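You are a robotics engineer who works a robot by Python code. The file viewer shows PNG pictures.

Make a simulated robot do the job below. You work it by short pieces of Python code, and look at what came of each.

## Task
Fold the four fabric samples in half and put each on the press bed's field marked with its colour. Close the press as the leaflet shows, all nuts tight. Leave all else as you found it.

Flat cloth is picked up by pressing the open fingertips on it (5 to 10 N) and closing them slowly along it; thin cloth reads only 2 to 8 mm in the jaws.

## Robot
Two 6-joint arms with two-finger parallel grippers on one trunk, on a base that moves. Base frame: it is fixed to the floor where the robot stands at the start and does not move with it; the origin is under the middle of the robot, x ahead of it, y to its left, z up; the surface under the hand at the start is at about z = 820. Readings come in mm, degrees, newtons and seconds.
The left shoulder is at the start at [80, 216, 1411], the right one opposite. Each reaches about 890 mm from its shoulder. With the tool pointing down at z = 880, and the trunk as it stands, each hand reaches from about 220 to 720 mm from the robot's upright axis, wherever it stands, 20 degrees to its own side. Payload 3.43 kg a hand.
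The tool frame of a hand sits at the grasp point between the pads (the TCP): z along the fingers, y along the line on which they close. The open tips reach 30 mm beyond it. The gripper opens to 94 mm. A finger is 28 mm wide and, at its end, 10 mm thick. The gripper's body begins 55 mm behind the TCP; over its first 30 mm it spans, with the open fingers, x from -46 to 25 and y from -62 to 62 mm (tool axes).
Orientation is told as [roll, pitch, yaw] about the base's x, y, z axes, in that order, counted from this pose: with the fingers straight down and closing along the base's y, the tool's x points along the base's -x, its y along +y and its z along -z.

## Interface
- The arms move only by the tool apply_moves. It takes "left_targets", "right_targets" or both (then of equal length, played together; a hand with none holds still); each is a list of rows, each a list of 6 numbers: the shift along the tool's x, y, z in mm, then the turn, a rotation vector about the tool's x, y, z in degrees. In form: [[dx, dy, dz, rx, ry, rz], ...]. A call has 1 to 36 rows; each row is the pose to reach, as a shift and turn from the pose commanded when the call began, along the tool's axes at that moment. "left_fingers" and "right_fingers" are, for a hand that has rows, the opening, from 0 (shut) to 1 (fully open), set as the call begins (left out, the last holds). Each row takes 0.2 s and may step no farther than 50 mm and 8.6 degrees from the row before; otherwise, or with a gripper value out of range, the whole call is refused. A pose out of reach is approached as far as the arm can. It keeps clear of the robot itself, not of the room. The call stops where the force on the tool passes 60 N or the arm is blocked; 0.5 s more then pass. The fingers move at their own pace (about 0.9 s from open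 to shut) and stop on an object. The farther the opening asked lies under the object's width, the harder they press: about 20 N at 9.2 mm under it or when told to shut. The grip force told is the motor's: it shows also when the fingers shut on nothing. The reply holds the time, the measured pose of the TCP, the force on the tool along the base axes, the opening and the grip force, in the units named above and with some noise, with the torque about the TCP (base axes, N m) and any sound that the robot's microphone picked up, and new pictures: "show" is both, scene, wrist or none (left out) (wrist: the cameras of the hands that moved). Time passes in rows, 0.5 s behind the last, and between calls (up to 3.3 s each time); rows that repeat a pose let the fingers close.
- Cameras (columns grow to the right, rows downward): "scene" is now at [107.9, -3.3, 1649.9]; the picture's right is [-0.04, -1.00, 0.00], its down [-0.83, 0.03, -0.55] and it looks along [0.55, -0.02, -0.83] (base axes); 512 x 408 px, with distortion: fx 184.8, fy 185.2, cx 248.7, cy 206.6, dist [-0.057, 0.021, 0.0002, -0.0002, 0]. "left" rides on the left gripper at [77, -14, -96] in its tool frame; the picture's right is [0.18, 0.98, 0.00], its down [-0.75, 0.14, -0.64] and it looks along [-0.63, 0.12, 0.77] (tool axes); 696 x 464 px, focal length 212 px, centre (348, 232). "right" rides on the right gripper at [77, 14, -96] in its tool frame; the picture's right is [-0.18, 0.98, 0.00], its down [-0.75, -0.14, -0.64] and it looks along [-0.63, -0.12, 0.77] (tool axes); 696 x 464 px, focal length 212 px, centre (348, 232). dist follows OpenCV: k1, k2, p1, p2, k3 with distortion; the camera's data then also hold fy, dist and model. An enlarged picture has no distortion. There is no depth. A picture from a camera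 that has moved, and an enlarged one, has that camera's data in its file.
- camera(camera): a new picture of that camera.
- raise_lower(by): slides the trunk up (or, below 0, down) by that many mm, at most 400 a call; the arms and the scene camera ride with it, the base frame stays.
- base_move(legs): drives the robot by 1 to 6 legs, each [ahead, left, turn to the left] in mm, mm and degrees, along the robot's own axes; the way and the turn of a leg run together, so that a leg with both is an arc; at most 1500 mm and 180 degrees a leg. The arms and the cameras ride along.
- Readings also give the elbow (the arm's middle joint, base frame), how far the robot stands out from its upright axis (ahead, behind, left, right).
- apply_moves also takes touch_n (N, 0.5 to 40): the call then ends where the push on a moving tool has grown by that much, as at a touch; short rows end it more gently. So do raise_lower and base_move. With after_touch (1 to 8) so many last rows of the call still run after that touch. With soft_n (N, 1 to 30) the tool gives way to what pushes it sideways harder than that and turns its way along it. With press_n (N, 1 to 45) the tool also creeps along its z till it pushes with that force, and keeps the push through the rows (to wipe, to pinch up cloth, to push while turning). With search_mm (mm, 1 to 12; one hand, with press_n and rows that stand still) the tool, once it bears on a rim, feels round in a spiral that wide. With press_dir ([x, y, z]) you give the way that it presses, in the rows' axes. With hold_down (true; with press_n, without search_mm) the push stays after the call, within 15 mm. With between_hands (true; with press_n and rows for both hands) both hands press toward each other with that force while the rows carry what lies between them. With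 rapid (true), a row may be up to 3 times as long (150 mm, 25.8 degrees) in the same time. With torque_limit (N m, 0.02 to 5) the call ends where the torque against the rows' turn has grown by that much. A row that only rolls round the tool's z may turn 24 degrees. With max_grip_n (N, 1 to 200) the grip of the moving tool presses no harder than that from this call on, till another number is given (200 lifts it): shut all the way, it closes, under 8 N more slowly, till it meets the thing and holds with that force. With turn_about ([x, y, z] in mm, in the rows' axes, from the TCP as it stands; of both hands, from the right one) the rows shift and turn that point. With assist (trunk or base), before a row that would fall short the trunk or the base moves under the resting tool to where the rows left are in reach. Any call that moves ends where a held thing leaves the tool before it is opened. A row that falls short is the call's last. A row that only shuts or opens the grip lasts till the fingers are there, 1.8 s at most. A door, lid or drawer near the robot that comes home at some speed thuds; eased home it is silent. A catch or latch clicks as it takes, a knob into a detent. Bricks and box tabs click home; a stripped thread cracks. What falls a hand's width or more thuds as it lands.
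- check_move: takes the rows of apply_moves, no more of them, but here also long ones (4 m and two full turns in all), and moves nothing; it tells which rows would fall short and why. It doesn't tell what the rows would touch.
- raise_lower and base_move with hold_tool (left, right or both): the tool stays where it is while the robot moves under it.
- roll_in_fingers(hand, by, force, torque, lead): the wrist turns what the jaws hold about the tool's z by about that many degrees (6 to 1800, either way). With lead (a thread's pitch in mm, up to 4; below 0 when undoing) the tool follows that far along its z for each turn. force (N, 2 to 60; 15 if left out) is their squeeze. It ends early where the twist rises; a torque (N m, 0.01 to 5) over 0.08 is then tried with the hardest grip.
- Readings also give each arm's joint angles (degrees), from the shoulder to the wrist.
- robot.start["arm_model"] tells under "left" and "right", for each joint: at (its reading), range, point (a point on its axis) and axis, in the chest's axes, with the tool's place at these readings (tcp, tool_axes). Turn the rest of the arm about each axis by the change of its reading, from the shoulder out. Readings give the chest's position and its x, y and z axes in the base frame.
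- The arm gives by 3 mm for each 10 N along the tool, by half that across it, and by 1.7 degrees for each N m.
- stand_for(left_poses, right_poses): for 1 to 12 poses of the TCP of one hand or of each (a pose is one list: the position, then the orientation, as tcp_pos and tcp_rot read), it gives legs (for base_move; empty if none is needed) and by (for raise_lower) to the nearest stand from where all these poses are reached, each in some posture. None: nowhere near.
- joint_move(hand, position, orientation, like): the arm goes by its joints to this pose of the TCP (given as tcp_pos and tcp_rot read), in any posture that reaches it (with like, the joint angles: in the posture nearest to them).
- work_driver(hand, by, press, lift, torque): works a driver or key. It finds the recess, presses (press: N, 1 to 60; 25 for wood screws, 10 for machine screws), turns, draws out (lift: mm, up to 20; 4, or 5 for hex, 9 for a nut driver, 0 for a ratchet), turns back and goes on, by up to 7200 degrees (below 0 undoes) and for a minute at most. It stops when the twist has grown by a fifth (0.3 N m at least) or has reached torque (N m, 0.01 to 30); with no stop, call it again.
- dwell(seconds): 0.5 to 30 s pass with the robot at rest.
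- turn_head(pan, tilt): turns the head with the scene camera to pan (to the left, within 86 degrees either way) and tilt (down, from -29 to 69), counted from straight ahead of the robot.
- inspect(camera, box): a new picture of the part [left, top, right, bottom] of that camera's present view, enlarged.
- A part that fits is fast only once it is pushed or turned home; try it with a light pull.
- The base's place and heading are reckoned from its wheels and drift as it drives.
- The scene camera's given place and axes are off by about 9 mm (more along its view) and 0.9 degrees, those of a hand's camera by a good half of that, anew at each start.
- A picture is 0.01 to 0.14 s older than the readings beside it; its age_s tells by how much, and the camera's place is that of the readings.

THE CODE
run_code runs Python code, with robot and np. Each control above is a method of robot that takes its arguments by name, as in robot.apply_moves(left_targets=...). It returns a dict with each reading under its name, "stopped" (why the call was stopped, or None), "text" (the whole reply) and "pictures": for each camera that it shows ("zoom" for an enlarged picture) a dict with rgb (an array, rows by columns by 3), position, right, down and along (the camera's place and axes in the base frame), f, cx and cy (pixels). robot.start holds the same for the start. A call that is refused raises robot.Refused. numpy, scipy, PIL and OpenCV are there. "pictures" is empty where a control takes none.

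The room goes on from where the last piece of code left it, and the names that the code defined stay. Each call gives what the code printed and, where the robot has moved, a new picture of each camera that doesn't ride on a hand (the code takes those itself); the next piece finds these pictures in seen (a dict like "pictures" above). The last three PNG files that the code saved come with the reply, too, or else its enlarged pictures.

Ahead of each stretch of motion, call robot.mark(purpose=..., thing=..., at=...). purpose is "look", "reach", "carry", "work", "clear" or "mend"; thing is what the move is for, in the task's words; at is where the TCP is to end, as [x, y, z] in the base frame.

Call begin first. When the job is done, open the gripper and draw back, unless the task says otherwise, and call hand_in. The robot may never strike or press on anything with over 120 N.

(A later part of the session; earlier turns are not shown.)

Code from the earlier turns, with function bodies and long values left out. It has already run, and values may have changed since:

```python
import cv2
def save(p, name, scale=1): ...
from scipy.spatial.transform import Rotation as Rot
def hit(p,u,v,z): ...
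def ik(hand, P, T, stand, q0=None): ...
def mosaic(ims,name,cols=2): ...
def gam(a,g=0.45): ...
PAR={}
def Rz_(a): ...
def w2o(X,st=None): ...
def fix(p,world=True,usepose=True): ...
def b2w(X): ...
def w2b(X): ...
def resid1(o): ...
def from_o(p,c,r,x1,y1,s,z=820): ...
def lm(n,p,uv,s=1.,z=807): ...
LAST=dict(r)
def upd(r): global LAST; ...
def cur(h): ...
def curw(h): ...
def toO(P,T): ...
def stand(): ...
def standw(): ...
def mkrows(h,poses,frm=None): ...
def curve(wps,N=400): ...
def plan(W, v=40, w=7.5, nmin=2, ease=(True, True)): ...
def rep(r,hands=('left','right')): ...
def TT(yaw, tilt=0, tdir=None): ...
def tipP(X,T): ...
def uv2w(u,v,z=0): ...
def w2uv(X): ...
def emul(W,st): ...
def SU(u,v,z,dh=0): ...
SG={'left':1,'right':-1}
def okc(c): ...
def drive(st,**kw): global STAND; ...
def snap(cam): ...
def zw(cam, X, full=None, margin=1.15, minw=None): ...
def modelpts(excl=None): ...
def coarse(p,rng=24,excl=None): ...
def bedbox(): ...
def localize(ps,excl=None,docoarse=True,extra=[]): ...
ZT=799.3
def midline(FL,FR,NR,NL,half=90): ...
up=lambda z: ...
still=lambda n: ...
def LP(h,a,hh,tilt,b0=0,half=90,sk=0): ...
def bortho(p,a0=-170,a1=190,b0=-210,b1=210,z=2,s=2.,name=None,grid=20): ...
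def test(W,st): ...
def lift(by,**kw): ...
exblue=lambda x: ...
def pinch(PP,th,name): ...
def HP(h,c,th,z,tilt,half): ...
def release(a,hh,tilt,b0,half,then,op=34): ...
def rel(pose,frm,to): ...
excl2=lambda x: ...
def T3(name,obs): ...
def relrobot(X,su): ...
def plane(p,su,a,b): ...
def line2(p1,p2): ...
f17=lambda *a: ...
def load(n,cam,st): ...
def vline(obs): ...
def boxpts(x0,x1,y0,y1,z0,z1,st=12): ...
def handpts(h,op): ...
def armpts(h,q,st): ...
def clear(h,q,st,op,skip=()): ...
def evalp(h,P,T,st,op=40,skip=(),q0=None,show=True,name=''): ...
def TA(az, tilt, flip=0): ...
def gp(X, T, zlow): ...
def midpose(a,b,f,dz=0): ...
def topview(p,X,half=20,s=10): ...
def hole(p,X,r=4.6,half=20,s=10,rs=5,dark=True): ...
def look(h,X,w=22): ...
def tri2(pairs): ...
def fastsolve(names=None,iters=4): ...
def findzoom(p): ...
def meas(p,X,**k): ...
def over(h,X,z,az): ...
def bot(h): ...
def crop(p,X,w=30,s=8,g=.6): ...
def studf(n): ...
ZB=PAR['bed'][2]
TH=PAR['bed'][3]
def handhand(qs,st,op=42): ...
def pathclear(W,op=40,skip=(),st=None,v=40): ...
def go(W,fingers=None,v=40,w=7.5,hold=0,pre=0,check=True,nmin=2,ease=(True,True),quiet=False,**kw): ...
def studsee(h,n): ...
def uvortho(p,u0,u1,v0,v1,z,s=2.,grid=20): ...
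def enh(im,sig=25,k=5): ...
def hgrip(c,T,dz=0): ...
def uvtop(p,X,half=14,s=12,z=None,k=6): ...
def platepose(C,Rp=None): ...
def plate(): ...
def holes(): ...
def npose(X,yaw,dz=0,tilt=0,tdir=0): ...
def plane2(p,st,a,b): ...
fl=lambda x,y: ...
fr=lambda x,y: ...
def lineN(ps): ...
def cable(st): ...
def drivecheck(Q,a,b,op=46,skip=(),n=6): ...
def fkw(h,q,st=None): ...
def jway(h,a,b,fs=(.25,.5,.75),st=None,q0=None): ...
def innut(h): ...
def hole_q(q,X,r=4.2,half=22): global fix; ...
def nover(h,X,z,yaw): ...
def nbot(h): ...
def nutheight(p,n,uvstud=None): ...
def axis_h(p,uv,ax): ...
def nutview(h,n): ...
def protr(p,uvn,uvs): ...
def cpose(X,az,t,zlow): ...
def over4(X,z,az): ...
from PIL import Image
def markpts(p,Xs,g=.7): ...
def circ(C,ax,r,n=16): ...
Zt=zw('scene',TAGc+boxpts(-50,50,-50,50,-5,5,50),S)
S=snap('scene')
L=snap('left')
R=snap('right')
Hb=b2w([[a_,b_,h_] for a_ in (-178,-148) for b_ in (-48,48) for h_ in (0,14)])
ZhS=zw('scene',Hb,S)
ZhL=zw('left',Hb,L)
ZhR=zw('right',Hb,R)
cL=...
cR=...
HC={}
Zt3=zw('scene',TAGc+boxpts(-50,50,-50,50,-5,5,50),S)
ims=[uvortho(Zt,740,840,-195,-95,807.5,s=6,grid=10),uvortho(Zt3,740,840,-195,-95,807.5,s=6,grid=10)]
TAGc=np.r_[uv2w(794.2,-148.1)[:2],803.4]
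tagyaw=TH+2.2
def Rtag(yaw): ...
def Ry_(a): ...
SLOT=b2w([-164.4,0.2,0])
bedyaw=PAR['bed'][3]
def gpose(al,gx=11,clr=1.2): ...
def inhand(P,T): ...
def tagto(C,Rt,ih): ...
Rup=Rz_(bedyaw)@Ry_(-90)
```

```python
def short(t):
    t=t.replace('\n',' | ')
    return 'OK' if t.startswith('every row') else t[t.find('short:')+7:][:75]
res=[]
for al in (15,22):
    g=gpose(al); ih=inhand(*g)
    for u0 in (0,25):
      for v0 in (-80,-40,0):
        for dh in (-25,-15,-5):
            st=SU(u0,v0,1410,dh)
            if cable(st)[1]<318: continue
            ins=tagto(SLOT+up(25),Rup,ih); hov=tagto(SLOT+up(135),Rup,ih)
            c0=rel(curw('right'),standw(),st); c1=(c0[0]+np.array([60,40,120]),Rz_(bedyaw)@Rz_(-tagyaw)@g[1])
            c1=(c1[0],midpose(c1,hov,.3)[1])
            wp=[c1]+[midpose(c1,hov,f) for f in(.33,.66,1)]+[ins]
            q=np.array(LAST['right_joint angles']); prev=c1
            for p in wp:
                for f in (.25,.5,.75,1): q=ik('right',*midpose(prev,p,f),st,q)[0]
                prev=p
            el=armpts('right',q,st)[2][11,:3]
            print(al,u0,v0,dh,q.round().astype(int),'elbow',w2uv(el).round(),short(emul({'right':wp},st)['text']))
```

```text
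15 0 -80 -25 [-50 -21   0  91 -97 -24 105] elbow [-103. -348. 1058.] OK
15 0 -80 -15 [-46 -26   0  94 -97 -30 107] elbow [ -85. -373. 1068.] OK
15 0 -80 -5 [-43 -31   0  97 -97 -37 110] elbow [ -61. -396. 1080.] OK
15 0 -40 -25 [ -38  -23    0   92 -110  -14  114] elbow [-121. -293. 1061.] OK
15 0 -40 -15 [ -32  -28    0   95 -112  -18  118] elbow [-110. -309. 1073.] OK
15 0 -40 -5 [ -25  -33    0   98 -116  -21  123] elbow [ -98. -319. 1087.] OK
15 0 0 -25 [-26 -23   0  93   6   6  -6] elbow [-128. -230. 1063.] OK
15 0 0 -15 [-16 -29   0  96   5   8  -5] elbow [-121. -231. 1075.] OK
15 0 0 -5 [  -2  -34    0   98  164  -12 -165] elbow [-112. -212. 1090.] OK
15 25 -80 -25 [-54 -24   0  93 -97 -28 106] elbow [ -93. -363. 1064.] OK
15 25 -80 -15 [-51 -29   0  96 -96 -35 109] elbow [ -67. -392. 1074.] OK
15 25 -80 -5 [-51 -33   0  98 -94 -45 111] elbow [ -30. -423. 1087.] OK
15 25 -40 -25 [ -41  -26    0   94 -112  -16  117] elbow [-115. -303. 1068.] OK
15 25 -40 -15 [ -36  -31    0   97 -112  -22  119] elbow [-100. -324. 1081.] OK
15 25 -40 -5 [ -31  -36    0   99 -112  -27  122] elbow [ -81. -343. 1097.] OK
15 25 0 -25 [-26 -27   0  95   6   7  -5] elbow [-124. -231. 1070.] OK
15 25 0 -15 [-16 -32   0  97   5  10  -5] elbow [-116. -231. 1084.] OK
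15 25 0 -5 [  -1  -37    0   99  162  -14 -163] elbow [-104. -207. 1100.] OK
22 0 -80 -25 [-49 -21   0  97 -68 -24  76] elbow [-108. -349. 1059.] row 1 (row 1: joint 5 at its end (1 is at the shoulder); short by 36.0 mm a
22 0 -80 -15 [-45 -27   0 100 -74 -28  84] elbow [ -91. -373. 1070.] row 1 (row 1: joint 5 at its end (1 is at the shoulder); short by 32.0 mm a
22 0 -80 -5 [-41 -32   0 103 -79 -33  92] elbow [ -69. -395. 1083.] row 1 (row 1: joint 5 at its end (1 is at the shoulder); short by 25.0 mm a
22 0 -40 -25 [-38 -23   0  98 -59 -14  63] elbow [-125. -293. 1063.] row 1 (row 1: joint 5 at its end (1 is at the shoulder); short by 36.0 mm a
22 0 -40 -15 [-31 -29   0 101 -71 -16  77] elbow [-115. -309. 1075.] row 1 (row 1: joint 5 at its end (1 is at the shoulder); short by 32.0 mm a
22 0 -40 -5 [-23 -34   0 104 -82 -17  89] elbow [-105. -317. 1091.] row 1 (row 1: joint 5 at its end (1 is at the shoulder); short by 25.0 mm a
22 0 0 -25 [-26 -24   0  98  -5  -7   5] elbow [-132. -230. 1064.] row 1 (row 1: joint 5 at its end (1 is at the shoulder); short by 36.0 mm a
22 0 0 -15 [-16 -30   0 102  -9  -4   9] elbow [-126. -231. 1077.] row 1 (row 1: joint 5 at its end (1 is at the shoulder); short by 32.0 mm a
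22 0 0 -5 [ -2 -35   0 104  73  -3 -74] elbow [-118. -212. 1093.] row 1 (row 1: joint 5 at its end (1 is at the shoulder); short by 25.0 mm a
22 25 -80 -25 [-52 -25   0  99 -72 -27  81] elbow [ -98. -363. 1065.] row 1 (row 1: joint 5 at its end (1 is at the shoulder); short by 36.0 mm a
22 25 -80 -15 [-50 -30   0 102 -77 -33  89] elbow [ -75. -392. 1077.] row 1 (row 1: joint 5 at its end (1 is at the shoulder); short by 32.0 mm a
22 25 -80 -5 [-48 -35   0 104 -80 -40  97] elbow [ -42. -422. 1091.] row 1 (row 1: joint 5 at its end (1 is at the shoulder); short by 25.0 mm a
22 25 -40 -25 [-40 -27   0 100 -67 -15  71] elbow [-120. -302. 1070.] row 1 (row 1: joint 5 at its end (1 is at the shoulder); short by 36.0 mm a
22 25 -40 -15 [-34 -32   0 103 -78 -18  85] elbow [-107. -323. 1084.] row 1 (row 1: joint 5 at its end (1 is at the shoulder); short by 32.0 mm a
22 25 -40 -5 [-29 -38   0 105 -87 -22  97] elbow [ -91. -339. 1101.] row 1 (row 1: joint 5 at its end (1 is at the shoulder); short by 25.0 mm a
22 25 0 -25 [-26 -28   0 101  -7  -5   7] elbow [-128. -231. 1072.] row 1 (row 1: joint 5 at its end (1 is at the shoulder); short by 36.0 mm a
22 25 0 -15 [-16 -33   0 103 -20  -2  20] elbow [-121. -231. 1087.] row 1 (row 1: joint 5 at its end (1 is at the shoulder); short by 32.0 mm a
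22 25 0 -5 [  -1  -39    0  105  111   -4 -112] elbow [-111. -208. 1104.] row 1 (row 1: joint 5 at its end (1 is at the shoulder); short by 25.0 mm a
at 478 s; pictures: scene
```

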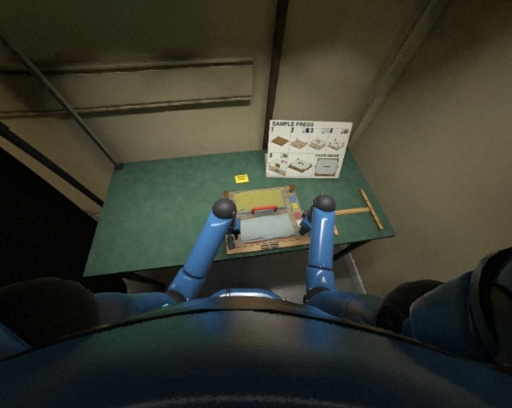

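```python
AL=15; g=gpose(AL); ih=inhand(*g)
stP=SU(224,-52,1410,10); stI=SU(22,-55,1410,-12); s0=standw()
print(cable(stP),cable(stI))
Pl,Tl=curw('left'); Pr,Tr=curw('right')
hovP=(g[0]+up(105),g[1]); bR=rel(hovP,stP,s0)
lobs=(np.r_[uv2w(455,-15)[:2],925],TT(TH-5)); bL=rel(lobs,stI,s0)
W={'right':[(Pr+up(30),Tr),midpose((Pr+up(45),Tr),bR,.35,dz=5),bR],'left':[midpose((Pl,Tl),bL,f) for f in(.2,.6,1)]}
pathclear(W,op=86,skip=('tag',))
print(robot.check_move(**{h+'_targets':mkrows(h,W[h]) for h in W})['text'])
Q={h:ik(h,*W[h][-1],s0,LAST[h+'_joint angles'])[0] for h in SG}
drivecheck(Q,s0,stP,op=86,n=11)
evalp('right',*g,stP,op=86,skip=('tag',)); print(emul({'right':[hovP,g]},stP)['text'])
# onward: lift, turn upright, drive back
hovI=tagto(SLOT+up(25+95),Rup,ih); ins=tagto(SLOT+up(25),Rup,ih); hI=rel(hovI,stI,stP)
print(w2uv(hI[0]),w2uv(hovI[0]))
```

```text
(21, 408) (208, 358)
right 9 [('handle', (7, 6)), ('plate', (19, 0)), ('nutNR', (22, 0)), ('studs', (37, 0))] [  -1.   31.    0.   69.    3. -115.   10.]
left 9 [('studs', (23, 2)), ('nutNL', (28, 2)), ('plate', (39, 0)), ('bed', (69, 0))] [ -14.    0.    0.  111.    0. -112.   21.]
hand-hand (222, 0)
right hand would fall short: row 3 (row 3: joint 5 at its end (1 is at the shoulder); short by 101.0 mm and 31.0 degrees; another posture of the arm reaches the last pose; with assist the robot looks for a place from which the rows are in reach)
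 drive left [('studs', (33, np.float64(0.0))), ('nutNL', (33, np.float64(0.0))), ('plate', (45, np.float64(0.0))), ('bed', (75, np.float64(0.0)))]
 drive right [('handle', (15, np.float64(0.0))), ('plate', (55, np.float64(0.0))), ('nutFR', (64, np.float64(0.2))), ('studs', (73, np.float64(0.3)))]
 right [ -1.  34.   0.  45.   2. -93.   9.] err 0.0 [('table', 78), ('leaf', 84), ('bed', 91)]
every row is in reach
[596.94 -87.09 958.46] [ 354.64 -227.24  958.46]
at 478 s; pictures: scene
```

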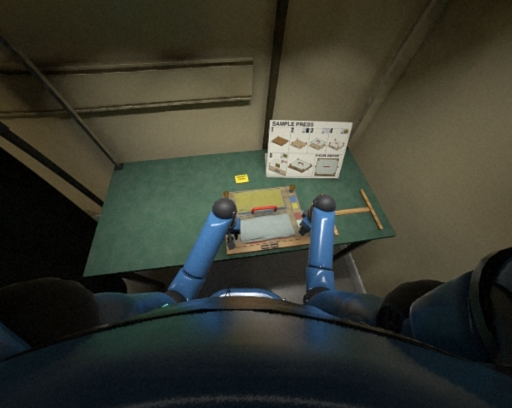

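```python
hovP=(np.r_[uv2w(808,-148)[:2],958],TT(tagyaw)); bR=rel(hovP,stP,s0)
m1=midpose((Pr,Tr),bR,.4); m1=(np.r_[m1[0][:2],940],m1[1])
W['right']=[(Pr+up(30),Tr),m1,bR]
pathclear(W,op=86,skip=('tag',))
print(robot.check_move(**{h+'_targets':mkrows(h,W[h]) for h in W})['text'])
Q={h:ik(h,*W[h][-1],s0,LAST[h+'_joint angles'])[0] for h in SG}
drivecheck(Q,s0,stP,op=86,n=11)
print(emul({'right':[hovP,midpose(hovP,g,.4),midpose(hovP,g,.8),g]},stP)['text'])
for f in (0,.4,.8,1): evalp('right',*midpose(hovP,g,f),stP,op=86,skip=('tag',))
```

```text
right 9 [('plate', (18, 0)), ('nutNR', (22, 0)), ('handle', (28, 5)), ('studs', (37, 0))] [  -2.   22.    0.   89.    0. -110.   10.]
left 9 [('studs', (23, 3)), ('nutNL', (28, 2)), ('plate', (39, 0)), ('bed', (69, 0))] [ -14.    0.    0.  111.    0. -112.   21.]
hand-hand (220, 8)
every row is in reach
 drive left [('studs', (33, np.float64(0.0))), ('nutNL', (33, np.float64(0.0))), ('plate', (45, np.float64(0.0))), ('bed', (75, np.float64(0.0)))]
 drive right [('handle', (31, np.float64(0.0))), ('plate', (78, np.float64(0.0))), ('nutFR', (79, np.float64(0.2))), ('studs', (84, np.float64(0.2)))]
every row is in reach
 right [  -2.   22.    0.   89.    0. -110.   10.] err 0.0 [('leaf', 102), ('nutFL', 130), ('plate', 131)]
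 right [  -2.   24.    0.   75.    1. -105.   10.] err 0.0 [('leaf', 91), ('plate', 108), ('bed', 109)]
 right [ -1.  29.   0.  57.   2. -99.   9.] err 0.0 [('leaf', 86), ('bed', 91), ('plate', 105)]
 right [ -1.  34.   0.  45.   2. -93.   9.] err 0.0 [('table', 78), ('leaf', 84), ('bed', 91)]
at 478 s; pictures: scene
```

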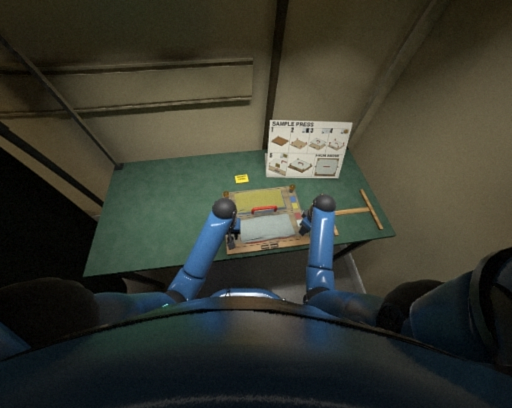

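```python
robot.mark(purpose='reach',thing='the DO NOT OPEN tag',at=list(map(float,w2o(g[0]))))
r=go(W,fingers={'right':86},v=35)
if not r.get('stopped'): r=drive(stP)
S=snap('scene'); Zs=zw('scene',bedbox(),S); localize([Zs],excl=excl2)
print(standw(),w2uv([*standw()[:2],0]))
R=snap('right'); Zr=zw('right',TAGc+boxpts(-45,45,-50,50,-5,5,50),R)
Zt4=zw('scene',TAGc+boxpts(-50,50,-50,50,-5,5,50),S)
mosaic([np.asarray(uvortho(Zr,740,840,-195,-95,807.5,s=6,grid=10)),np.asarray(uvortho(Zt4,740,840,-195,-95,807.5,s=6,grid=10))],'tago.png')
Image.fromarray(gam(Zr['rgb'],.7)).resize((1392,928),Image.LANCZOS).save('Zr.png'); save(Zs,'Zs.png',2)
```

```text
right w [ 602.48 -260.9   958.7 ] [-0.2   0.   -8.46] F [-1.1, -0.6, 0.8] M [-0.24, -0.11, -0.06] width 85.9 grip 0.0 q [-2.5, 21.8, 0.0, 88.7, -0.2, -110.5, 10.2]
left w [462.23  65.25 924.6 ] [-0.1  -0.2   6.34] F [1.2, -1.1, -1.1] M [0.29, -0.07, 0.05] width 43.4 grip 0.1 q [-14.5, -0.2, 0.0, 111.7, 0.0, -111.3, 21.4]
  > left joints allow a turn about the tool's z of: [190.0, -150.0]
  > right joints allow a turn about the tool's z of: [160.0, -180.0]
  > stops so far: 2
left w [585.17 223.18 924.7 ] [ 0.   -0.2  24.24] F [1.0, -0.3, -2.1] M [0.03, 0.07, 0.05] width 43.4 grip 0.1 q [-14.5, -0.1, 0.0, 111.7, -0.1, -111.4, 21.4]
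right w [818.47 -44.64 957.8 ] [-0.1   0.    9.64] F [-1.2, -0.3, 0.4] M [-0.1, -0.19, -0.06] width 85.9 grip 0.1 q [-2.4, 21.7, 0.0, 88.8, -0.1, -110.5, 10.1]
  > stops so far: 2
stand [ 227.65  -23.59   17.3  1410.1 ] uv [222.89 -51.99   0.  ] out [610.0, 380.0, 380.0, 340.0] [218.3, -33.8, 16.2]
coarse (np.float64(32.7387850114636), np.int64(-1), np.int64(0), np.float64(0.0))
lines [79] stand [8.75, 11.78, 0.93] rms [0.09]
(np.float64(229.07531163006593), np.float64(-23.47749210879659), np.float64(17.29623806244171), 1410.1) [224.32 -52.05   0.  ]
at 483 s; pictures: scene, tago.png, Zr.png, Zs.png
```

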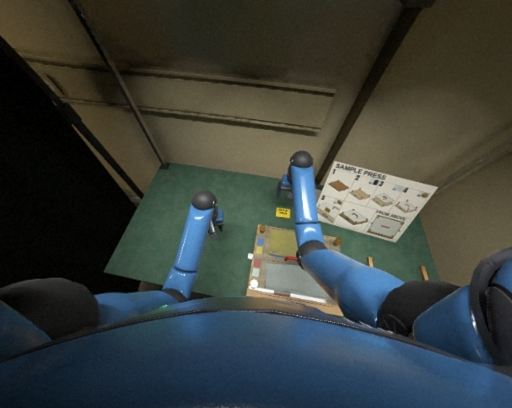

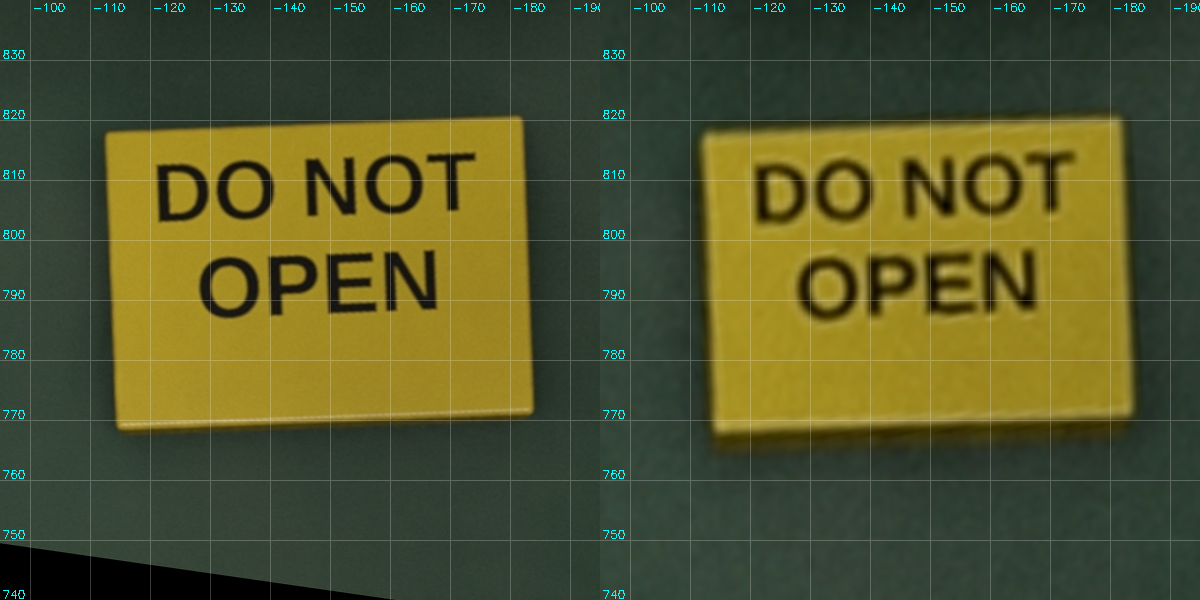

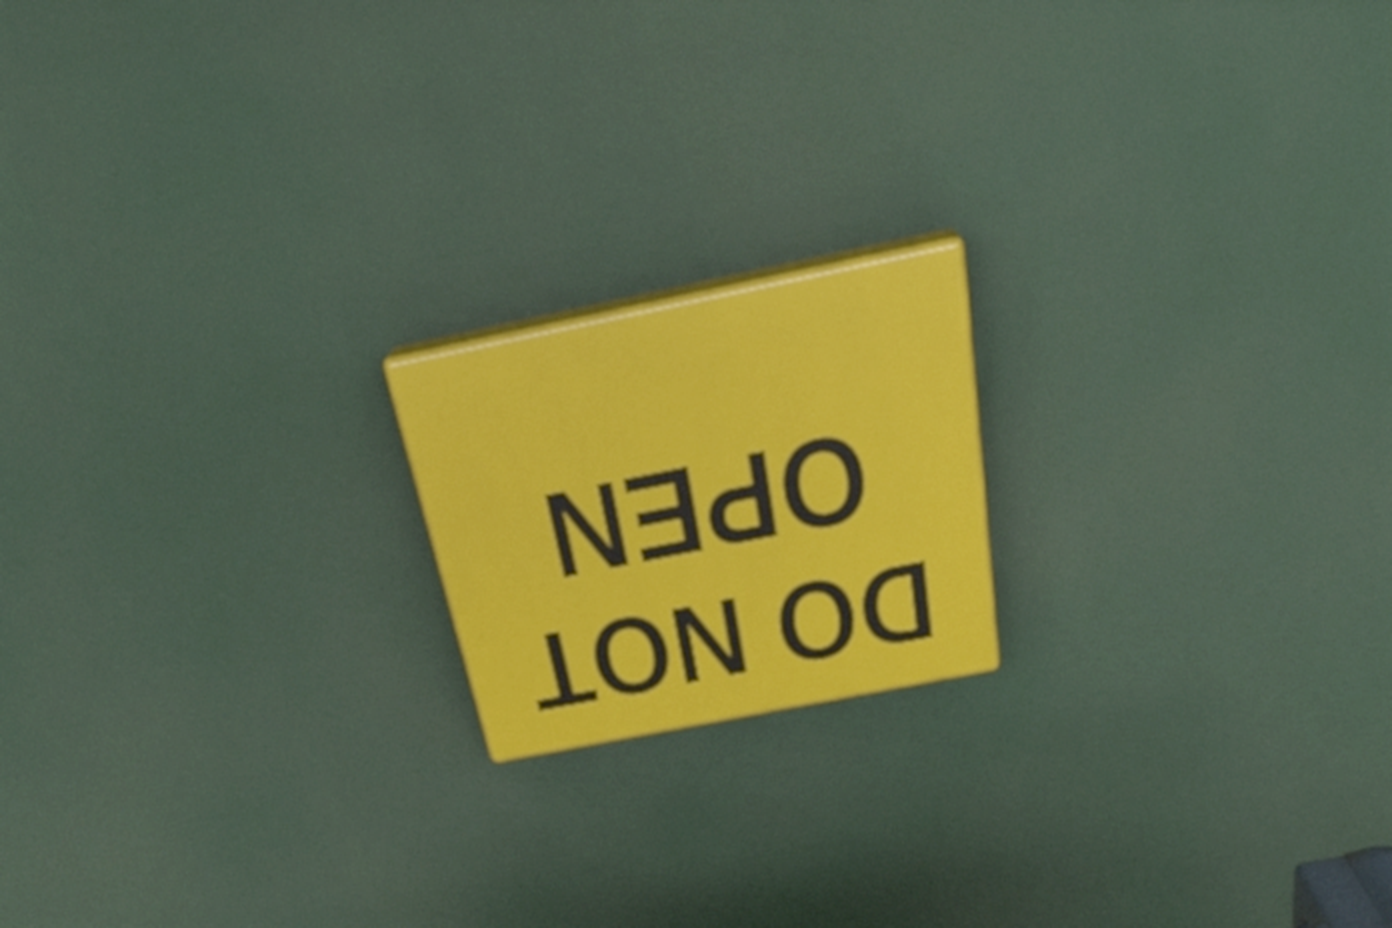

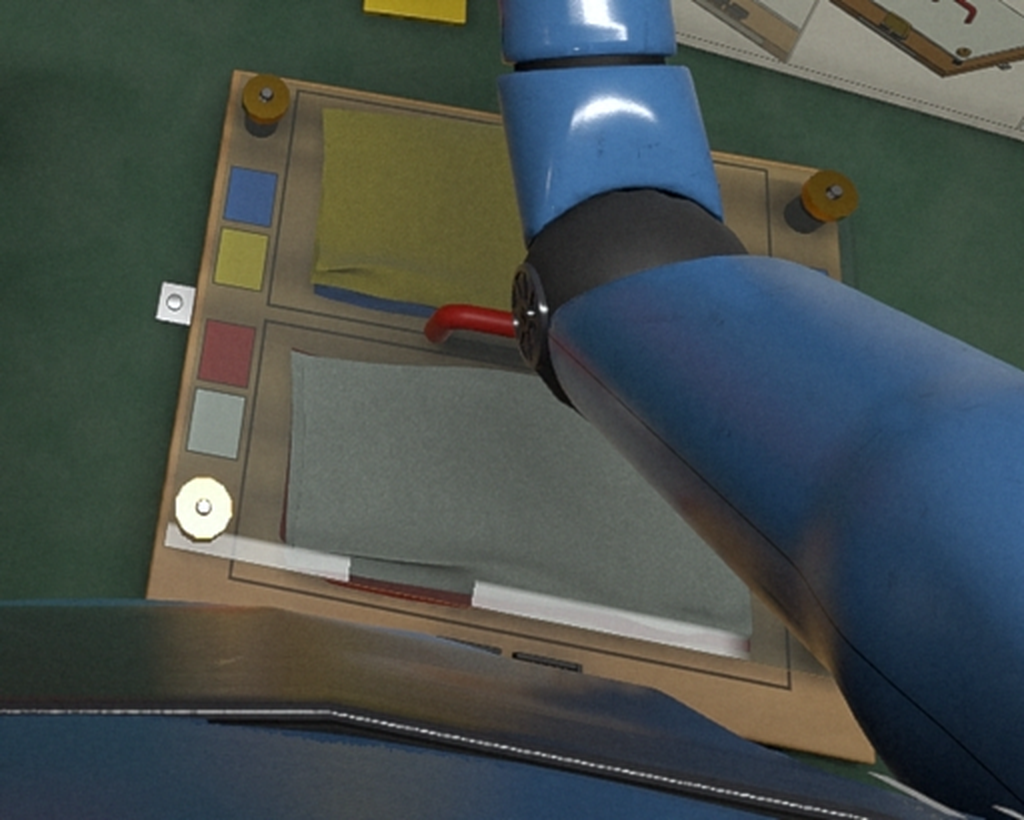

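```python
TAGc=np.r_[uv2w(794.6,-148.2)[:2],803.4]
g=gpose(AL,gx=8,clr=1.3); cur=curw('right')
r=go({'right':[midpose(cur,(g[0]+up(14),g[1]),.5),(g[0]+up(14),g[1])]},v=35,quiet=True)
print(curw('right')[0]-g[0])
r=go({'right':[g]},v=5,touch_n=8)
Pr,Tr=curw('right'); print(Pr-g[0])
Zr=zw('right',TAGc+boxpts(-32,32,-55,55,-5,12,50))
Image.fromarray(gam(Zr['rgb'],.7)).resize((1392,928),Image.LANCZOS).save('Zr.png')
Zl=zw('left',TAGc+boxpts(-32,32,-55,55,-5,30,50))
Image.fromarray(gam(Zl['rgb'],.7)).resize((1392,928),Image.LANCZOS).save('Zl.png')
```

```text
Traceback (most recent call last):
  File "code131", line 3, in <module>
    r=go({'right':[midpose(cur,(g[0]+up(14),g[1]),.5),(g[0]+up(14),g[1])]},v=35,quiet=True)
  File "code65", line 3, in go
    pl=plan(W,v,w,nmin,ease); a={}
  File "code11", line 26, in plan
    C={h:curve([curw(h)]+list(wp)) for h,wp in W.items()}
                ~~~~^^^
  File "code11", line 11, in curw
    P,T=cur(h); return o2w(P),Rz_(PAR[STAND][2])@T
        ~~~^^^
TypeError: 'tuple' object is not callable
at 483 s; pictures: none, as the robot has not moved
```

```python
import linecache,re,ast
defs={}
for i in range(1,133):
    src=''.join(linecache.getlines('code%d'%i))
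    if not src: continue
    try: t=ast.parse(src)
    except Exception: continue
    for n in t.body:
        if isinstance(n,ast.FunctionDef): defs[n.name]=(i,ast.get_source_segment(src,n))
bad=[k for k in defs if not callable(globals().get(k))]
print(len(defs),bad)
print(defs.get('cur'))
```

```text
131 ['cur', 'az']
(11, "def cur(h): return np.array(LAST[h+'_tcp_pos'],float),rpy2R(LAST[h+'_tcp_rot'])")
at 483 s; pictures: none, as the robot has not moved
```

```python
exec(defs['cur'][1]); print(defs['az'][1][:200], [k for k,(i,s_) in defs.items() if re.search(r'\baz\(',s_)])
c0=curw('right')
r=go({'right':[midpose(c0,(g[0]+up(14),g[1]),.5),(g[0]+up(14),g[1])]},v=35,quiet=True)
print(curw('right')[0]-g[0])
r=go({'right':[g]},v=5,touch_n=8)
Pr,Tr=curw('right'); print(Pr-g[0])
Zr=zw('right',TAGc+boxpts(-32,32,-55,55,-5,12,50))
Image.fromarray(gam(Zr['rgb'],.7)).resize((1392,928),Image.LANCZOS).save('Zr.png')
Zl=zw('left',TAGc+boxpts(-32,32,-55,55,-5,30,50))
Image.fromarray(gam(Zl['rgb'],.7)).resize((1392,928),Image.LANCZOS).save('Zl.png')
```

```text
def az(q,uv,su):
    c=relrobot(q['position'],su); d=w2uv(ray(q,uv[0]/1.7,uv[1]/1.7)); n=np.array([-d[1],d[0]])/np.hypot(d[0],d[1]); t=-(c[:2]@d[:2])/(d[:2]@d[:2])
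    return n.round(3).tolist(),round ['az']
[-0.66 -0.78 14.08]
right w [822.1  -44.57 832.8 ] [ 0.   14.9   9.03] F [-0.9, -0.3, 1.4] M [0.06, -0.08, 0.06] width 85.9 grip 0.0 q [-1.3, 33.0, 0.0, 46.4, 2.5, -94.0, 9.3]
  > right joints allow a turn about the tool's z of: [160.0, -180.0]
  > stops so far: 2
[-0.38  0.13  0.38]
at 486 s; pictures: scene, Zr.png, Zl.png
```

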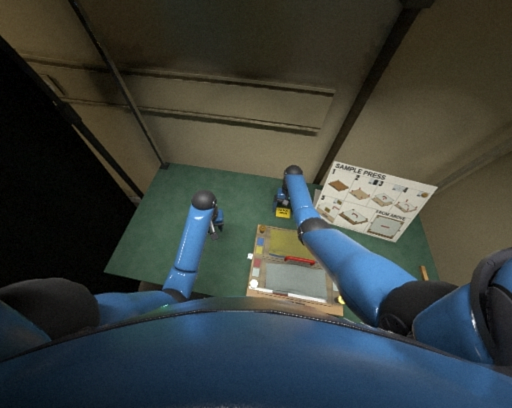

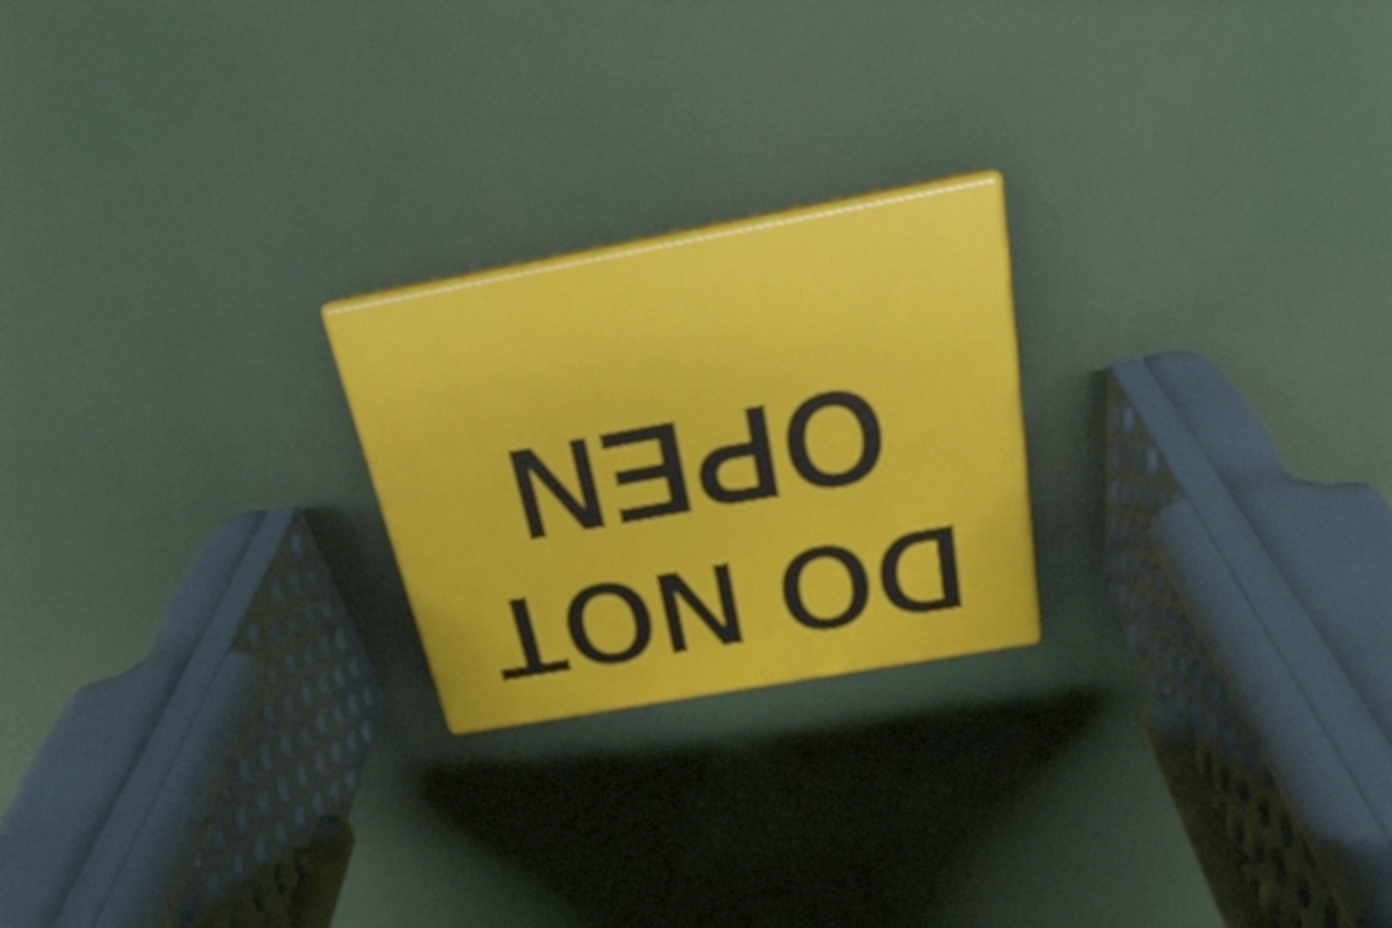

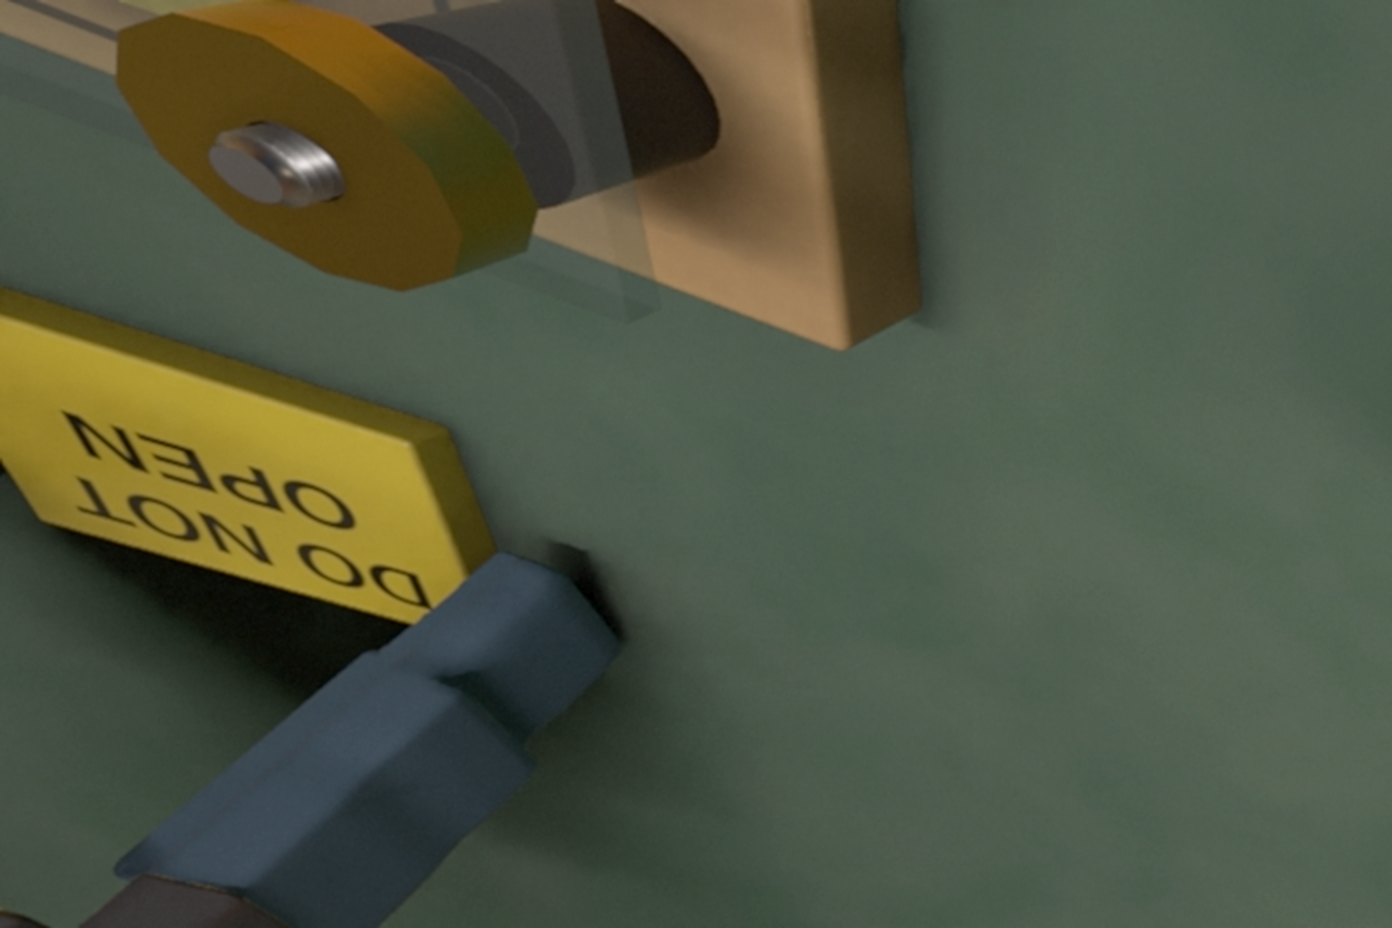

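```python
Zr_open=Zr
r=upd(robot.apply_moves(right_targets=still(1),right_fingers=0.5)); rep(r,('right',))
Pr,Tr=curw('right')
Zr=zw('right',TAGc+boxpts(-32,32,-55,55,-5,12,50)); Zr_shut=Zr
Image.fromarray(gam(Zr['rgb'],.7)).resize((1392,928),Image.LANCZOS).save('Zr.png')
ih=inhand(Pr,Tr); print(ih)
s0=standw(); hovI=tagto(SLOT+up(25+85),Rup,ih); ins=tagto(SLOT+up(25),Rup,ih); hI=rel(hovI,stI,s0)
p1=(Pr+up(25),Tr)
def mp(f,P): return (np.array(P,float),midpose((Pr,Tr),hI,f)[1])
print(w2uv(hI[0]),w2uv(curw('left')[0]))
W={'right':[p1,mp(.2,np.r_[uv2w(785,-146)[:2],910]),mp(.5,np.r_[uv2w(730,-135)[:2],960]),mp(.8,np.r_[uv2w(655,-112)[:2],968]),hI]}
pathclear(W,op=70,skip=('tag',))
q=np.array(LAST['right_joint angles'])
for P,T in plan(W,40)['right']:
    q=ik('right',P,T,s0,q)[0]; print(w2uv(P).round(),q.round())
print(robot.check_move(right_targets=mkrows('right',plan(W,40)['right']))['text'])
drivecheck({'right':q,'left':np.array(LAST['left_joint angles'])},s0,stI,op=70,skip=('tag',),n=11)
```

```text
right w [822.4  -44.56 832.5 ] [ 0.   14.9   9.03] F [-0.9, -0.6, 1.3] M [0.01, -0.03, 0.06] width 69.0 grip 20.7 q [-1.3, 33.1, 0.0, 46.1, 2.5, -93.9, 9.3]
  > right joints allow a turn about the tool's z of: [160.0, -180.0]
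  > stops so far: 2
(array([ 7.7 , -0.25, 32.16]), array([[-0.97,  0.01,  0.26],
       [ 0.01,  1.  ,  0.  ],
       [-0.26,  0.  , -0.97]]))
[595.72 -87.11 945.5 ] [609.15 147.33 925.2 ]
right 15 [('plate', (13, 14)), ('handle', (24, 11)), ('nutNL', (38, 14)), ('bed', (43, 14))] [-41. -37.   0. 115. -80. -28.  87.]
hand-hand (118, 14)
[ 810. -147.  850.] [ -1.  32.   0.  51.   2. -98.  10.]
[ 808. -147.  872.] [  -1.   27.    0.   64.    2. -101.    9.]
[ 797. -147.  893.] [  -2.   20.    0.   79.    2. -102.    8.]
[ 784. -146.  912.] [  -2.   14.    0.   91.    2. -101.    7.]
[ 771. -144.  928.] [ -3.   9.   0. 100.   2. -98.   7.]
[ 757. -141.  944.] [ -4.   4.   0. 109.   2. -94.   6.]
[ 741. -138.  956.] [ -5.  -2.   0. 116.   2. -88.   5.]
[ 725. -134.  961.] [ -6.  -8.   0. 121.   2. -80.   5.]
[ 706. -129.  964.] [ -8. -15.   0. 124.   1. -70.   5.]
[ 686. -122.  967.] [-11. -21.   0. 126.  -1. -59.   7.]
[ 665. -115.  968.] [-15. -27.   0. 127.  -5. -47.  11.]
[ 643. -108.  967.] [-20. -32.   0. 126. -15. -34.  20.]
[620. -98. 959.] [-29. -36.   0. 122. -41. -25.  47.]
[604. -91. 950.] [-36. -37.   0. 118. -68. -25.  75.]
[596. -87. 946.] [-41. -37.   0. 115. -80. -28.  87.]
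every row is in reach
 drive right [('plate', (13, np.float64(0.3))), ('handle', (26, np.float64(0.4))), ('nutNL', (38, np.float64(0.0))), ('bed', (43, np.float64(0.5)))]
 drive left [('studs', (26, np.float64(1.0))), ('nutNL', (32, np.float64(1.0))), ('plate', (46, np.float64(1.0))), ('bed', (76, np.float64(1.0)))]
at 487 s; pictures: scene, Zr.png
```

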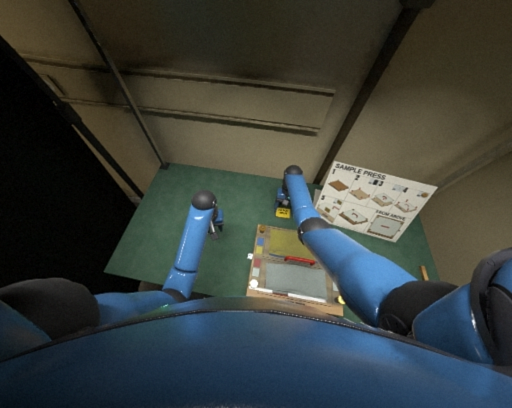

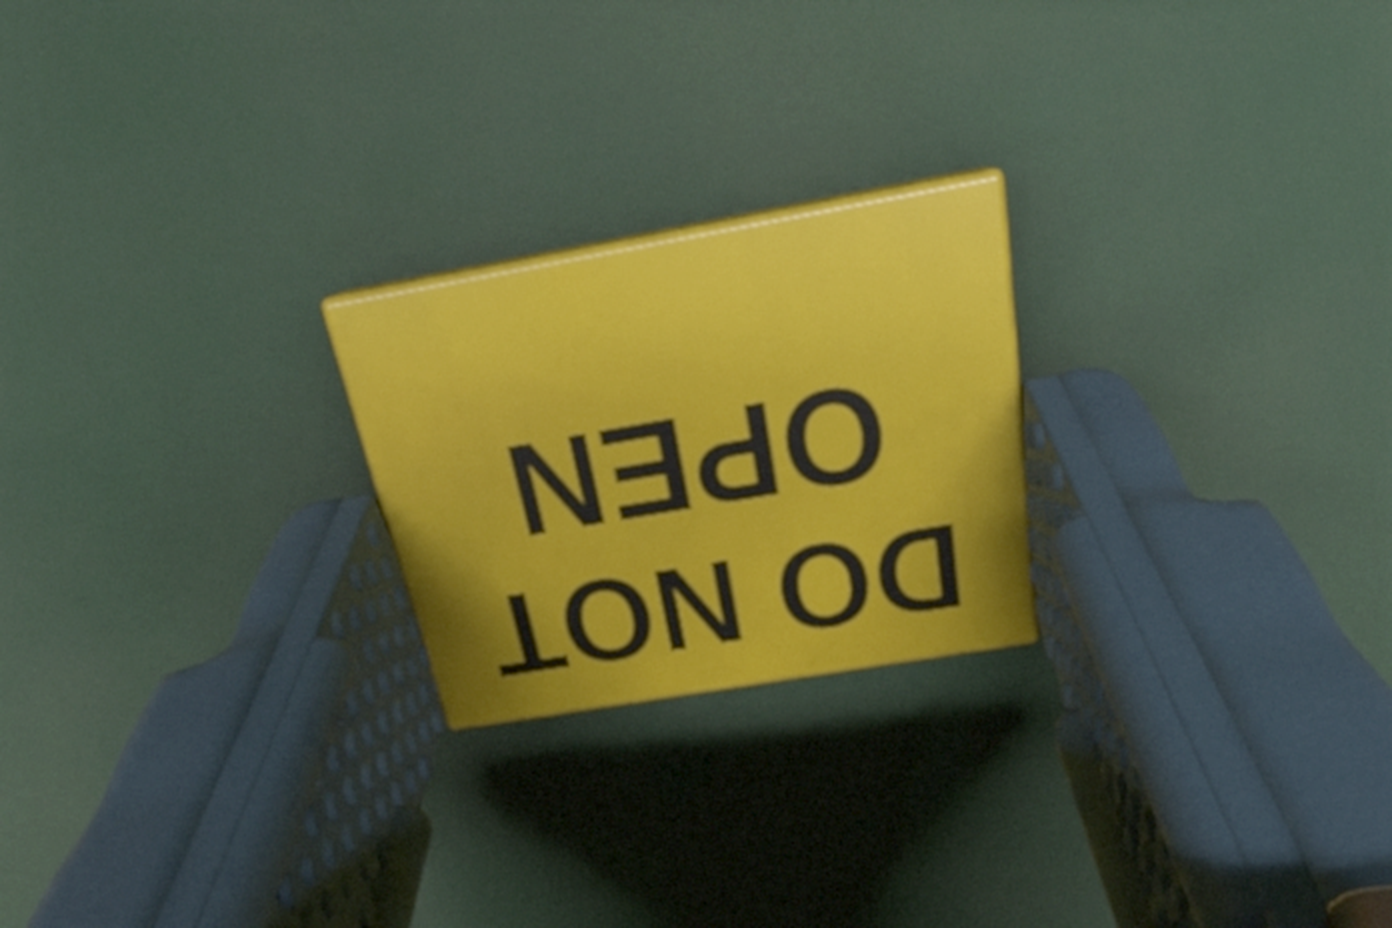

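```python
cs=[(322,303),(1003,171),(1037,641),(450,731)]
fz=fix(Zr_shut,usepose=False); Xc4=np.array([hit(fz,u/2-.25,v/2-.25,ZT+8) for u,v in cs]); print(np.array([w2uv(x) for x in Xc4]))
print('sides',[round(float(np.linalg.norm(Xc4[i]-Xc4[(i+1)%4])),2) for i in range(4)])
TC4=(Xc4-Pr)@Tr; print(TC4)
hovI=tagto(SLOT+up(25+120),Rup,ih); hI=rel(hovI,stI,s0)
W={'right':[p1,mp(.18,np.r_[uv2w(790,-146)[:2],910]),mp(.48,np.r_[uv2w(745,-136)[:2],965]),mp(.78,np.r_[uv2w(675,-115)[:2],990]),hI]}
pathclear(W,op=70,skip=('tag',))
q=np.array(LAST['right_joint angles'])
for P,T in plan(W,40)['right']:
    q=ik('right',P,T,s0,q)[0]; print(w2uv(P).round(),q.round())
print(robot.check_move(right_targets=mkrows('right',plan(W,40)['right']))['text'])
drivecheck({'right':q,'left':np.array(LAST['left_joint angles'])},s0,stI,op=70,skip=('tag',),n=11)
```

```text
[[ 770.56 -183.42  807.3 ]
 [ 768.32 -114.43  807.3 ]
 [ 817.38 -113.07  807.3 ]
 [ 819.72 -181.97  807.3 ]]
sides [69.03, 49.07, 68.95, 49.18]
[[ 33.   -34.69  34.86]
 [ 33.05  34.33  34.87]
 [-14.38  34.15  22.25]
 [-14.53 -34.8   22.21]]
right 15 [('handle', (38, 12)), ('plate', (48, 14)), ('nutNL', (56, 14)), ('studs', (64, 14))] [-41. -39.   0. 122. -70. -29.  76.]
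hand-hand (114, 14)
[ 810. -147.  850.] [ -1.  32.   0.  51.   2. -98.  10.]
[ 808. -147.  873.] [  -1.   27.    0.   64.    2. -101.    9.]
[ 797. -147.  897.] [  -2.   20.    0.   79.    2. -103.    8.]
[ 787. -145.  916.] [  -2.   15.    0.   91.    2. -102.    7.]
[ 776. -143.  933.] [ -3.  10.   0. 100.   2. -99.   6.]
[ 764. -141.  948.] [ -3.   5.   0. 108.   2. -95.   6.]
[ 751. -138.  961.] [ -4.  -0.   0. 115.   2. -89.   5.]
[ 736. -134.  970.] [ -5.  -6.   0. 120.   2. -82.   5.]
[ 719. -129.  979.] [ -7. -12.   0. 125.   1. -73.   5.]
[ 700. -123.  986.] [ -9. -18.   0. 128.   0. -63.   5.]
[ 680. -117.  990.] [-13. -24.   0. 129.  -3. -51.   7.]
[ 655. -108.  990.] [-18. -30.   0. 129. -11. -39.  15.]
[626. -98. 988.] [-27. -35.   0. 127. -32. -28.  37.]
[606. -91. 984.] [-35. -38.   0. 124. -58. -27.  63.]
[596. -87. 981.] [-41. -39.   0. 122. -70. -29.  76.]
every row is in reach
 drive right [('plate', (47, np.float64(0.1))), ('nutNL', (52, np.float64(0.1))), ('handle', (54, np.float64(0.0))), ('studs', (61, np.float64(0.1)))]
 drive left [('studs', (26, np.float64(1.0))), ('nutNL', (32, np.float64(1.0))), ('plate', (46, np.float64(1.0))), ('bed', (76, np.float64(1.0)))]
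at 487 s; pictures: scene
```

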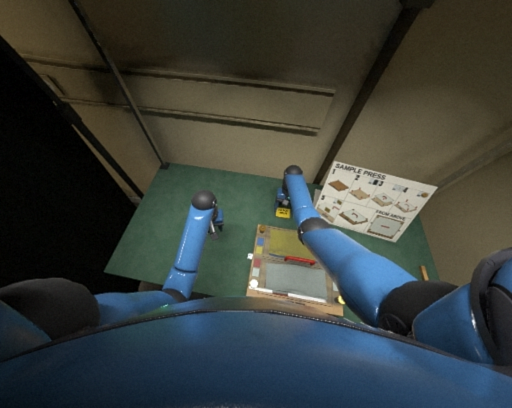

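```python
robot.mark(purpose='carry',thing='the tag, upright into the slot at the front of the press bed',at=list(map(float,w2o(ins[0]))))
r=go(W,v=35,w=6.5)
if not r.get('stopped') and r['right_width']>60:
    r=drive(stI)
    S=snap('scene'); Zs=zw('scene',bedbox(),S); localize([Zs],excl=excl2); save(Zs,'Zs.png',2)
    print(standw(),w2uv([*standw()[:2],0]))
Pr,Tr=curw('right')
R=snap('right'); L=snap('left'); Zr=zw('right',Pr+TC4@Tr.T,R,margin=1.3)
im=cv2.resize(markpts(Zr,Pr+TC4@Tr.T),(1392,928)); Image.fromarray(im).save('Zr.png')
mosaic([gam(L['rgb'],.7),gam(R['rgb'],.7)],'LR.png')
```

```text
right w [601.34 -12.34 980.4 ] [  2.1  -74.9   27.43] F [-2.2, 0.1, 2.0] M [-0.53, 0.2, -0.14] width 69.0 grip 20.3 q [-40.3, -38.7, 0.0, 122.7, -69.5, -29.0, 75.3]
  > right joints allow a turn about the tool's z of: [90.0, -240.0]
  > stops so far: 2
left w [451.31  44.23 925.7 ] [ 0.   -0.3   2.53] F [2.4, -0.5, -0.3] M [0.14, 0.26, 0.06] width 43.4 grip 0.0 q [-14.5, -0.1, 0.0, 111.7, -0.1, -111.4, 21.4]
right w [ 378.83 -179.87  981.4 ] [  2.1  -74.9    5.53] F [-0.1, 0.9, 1.1] M [-0.15, 0.07, -0.05] width 69.0 grip 20.1 q [-40.3, -38.7, 0.0, 122.8, -69.3, -29.0, 75.1]
  > stops so far: 2
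stand [  26.81  -52.16   -4.49 1410.1 ] uv [ 20.05 -55.11   0.  ] out [460.0, 410.0, 340.0, 420.0] [18.7, -55.5, -5.3]
coarse (np.float64(44.78201988937835), np.int64(0), np.int64(-1), np.float64(0.0))
lines [114] stand [8.67, 13.08, 0.99] rms [0.07]
(np.float64(26.798306001360327), np.float64(-51.46420174962067), np.float64(-4.434972797635028), 1410.1) [ 20.13 -54.42   0.  ]
at 493 s; pictures: scene, Zs.png, Zr.png, LR.png
```

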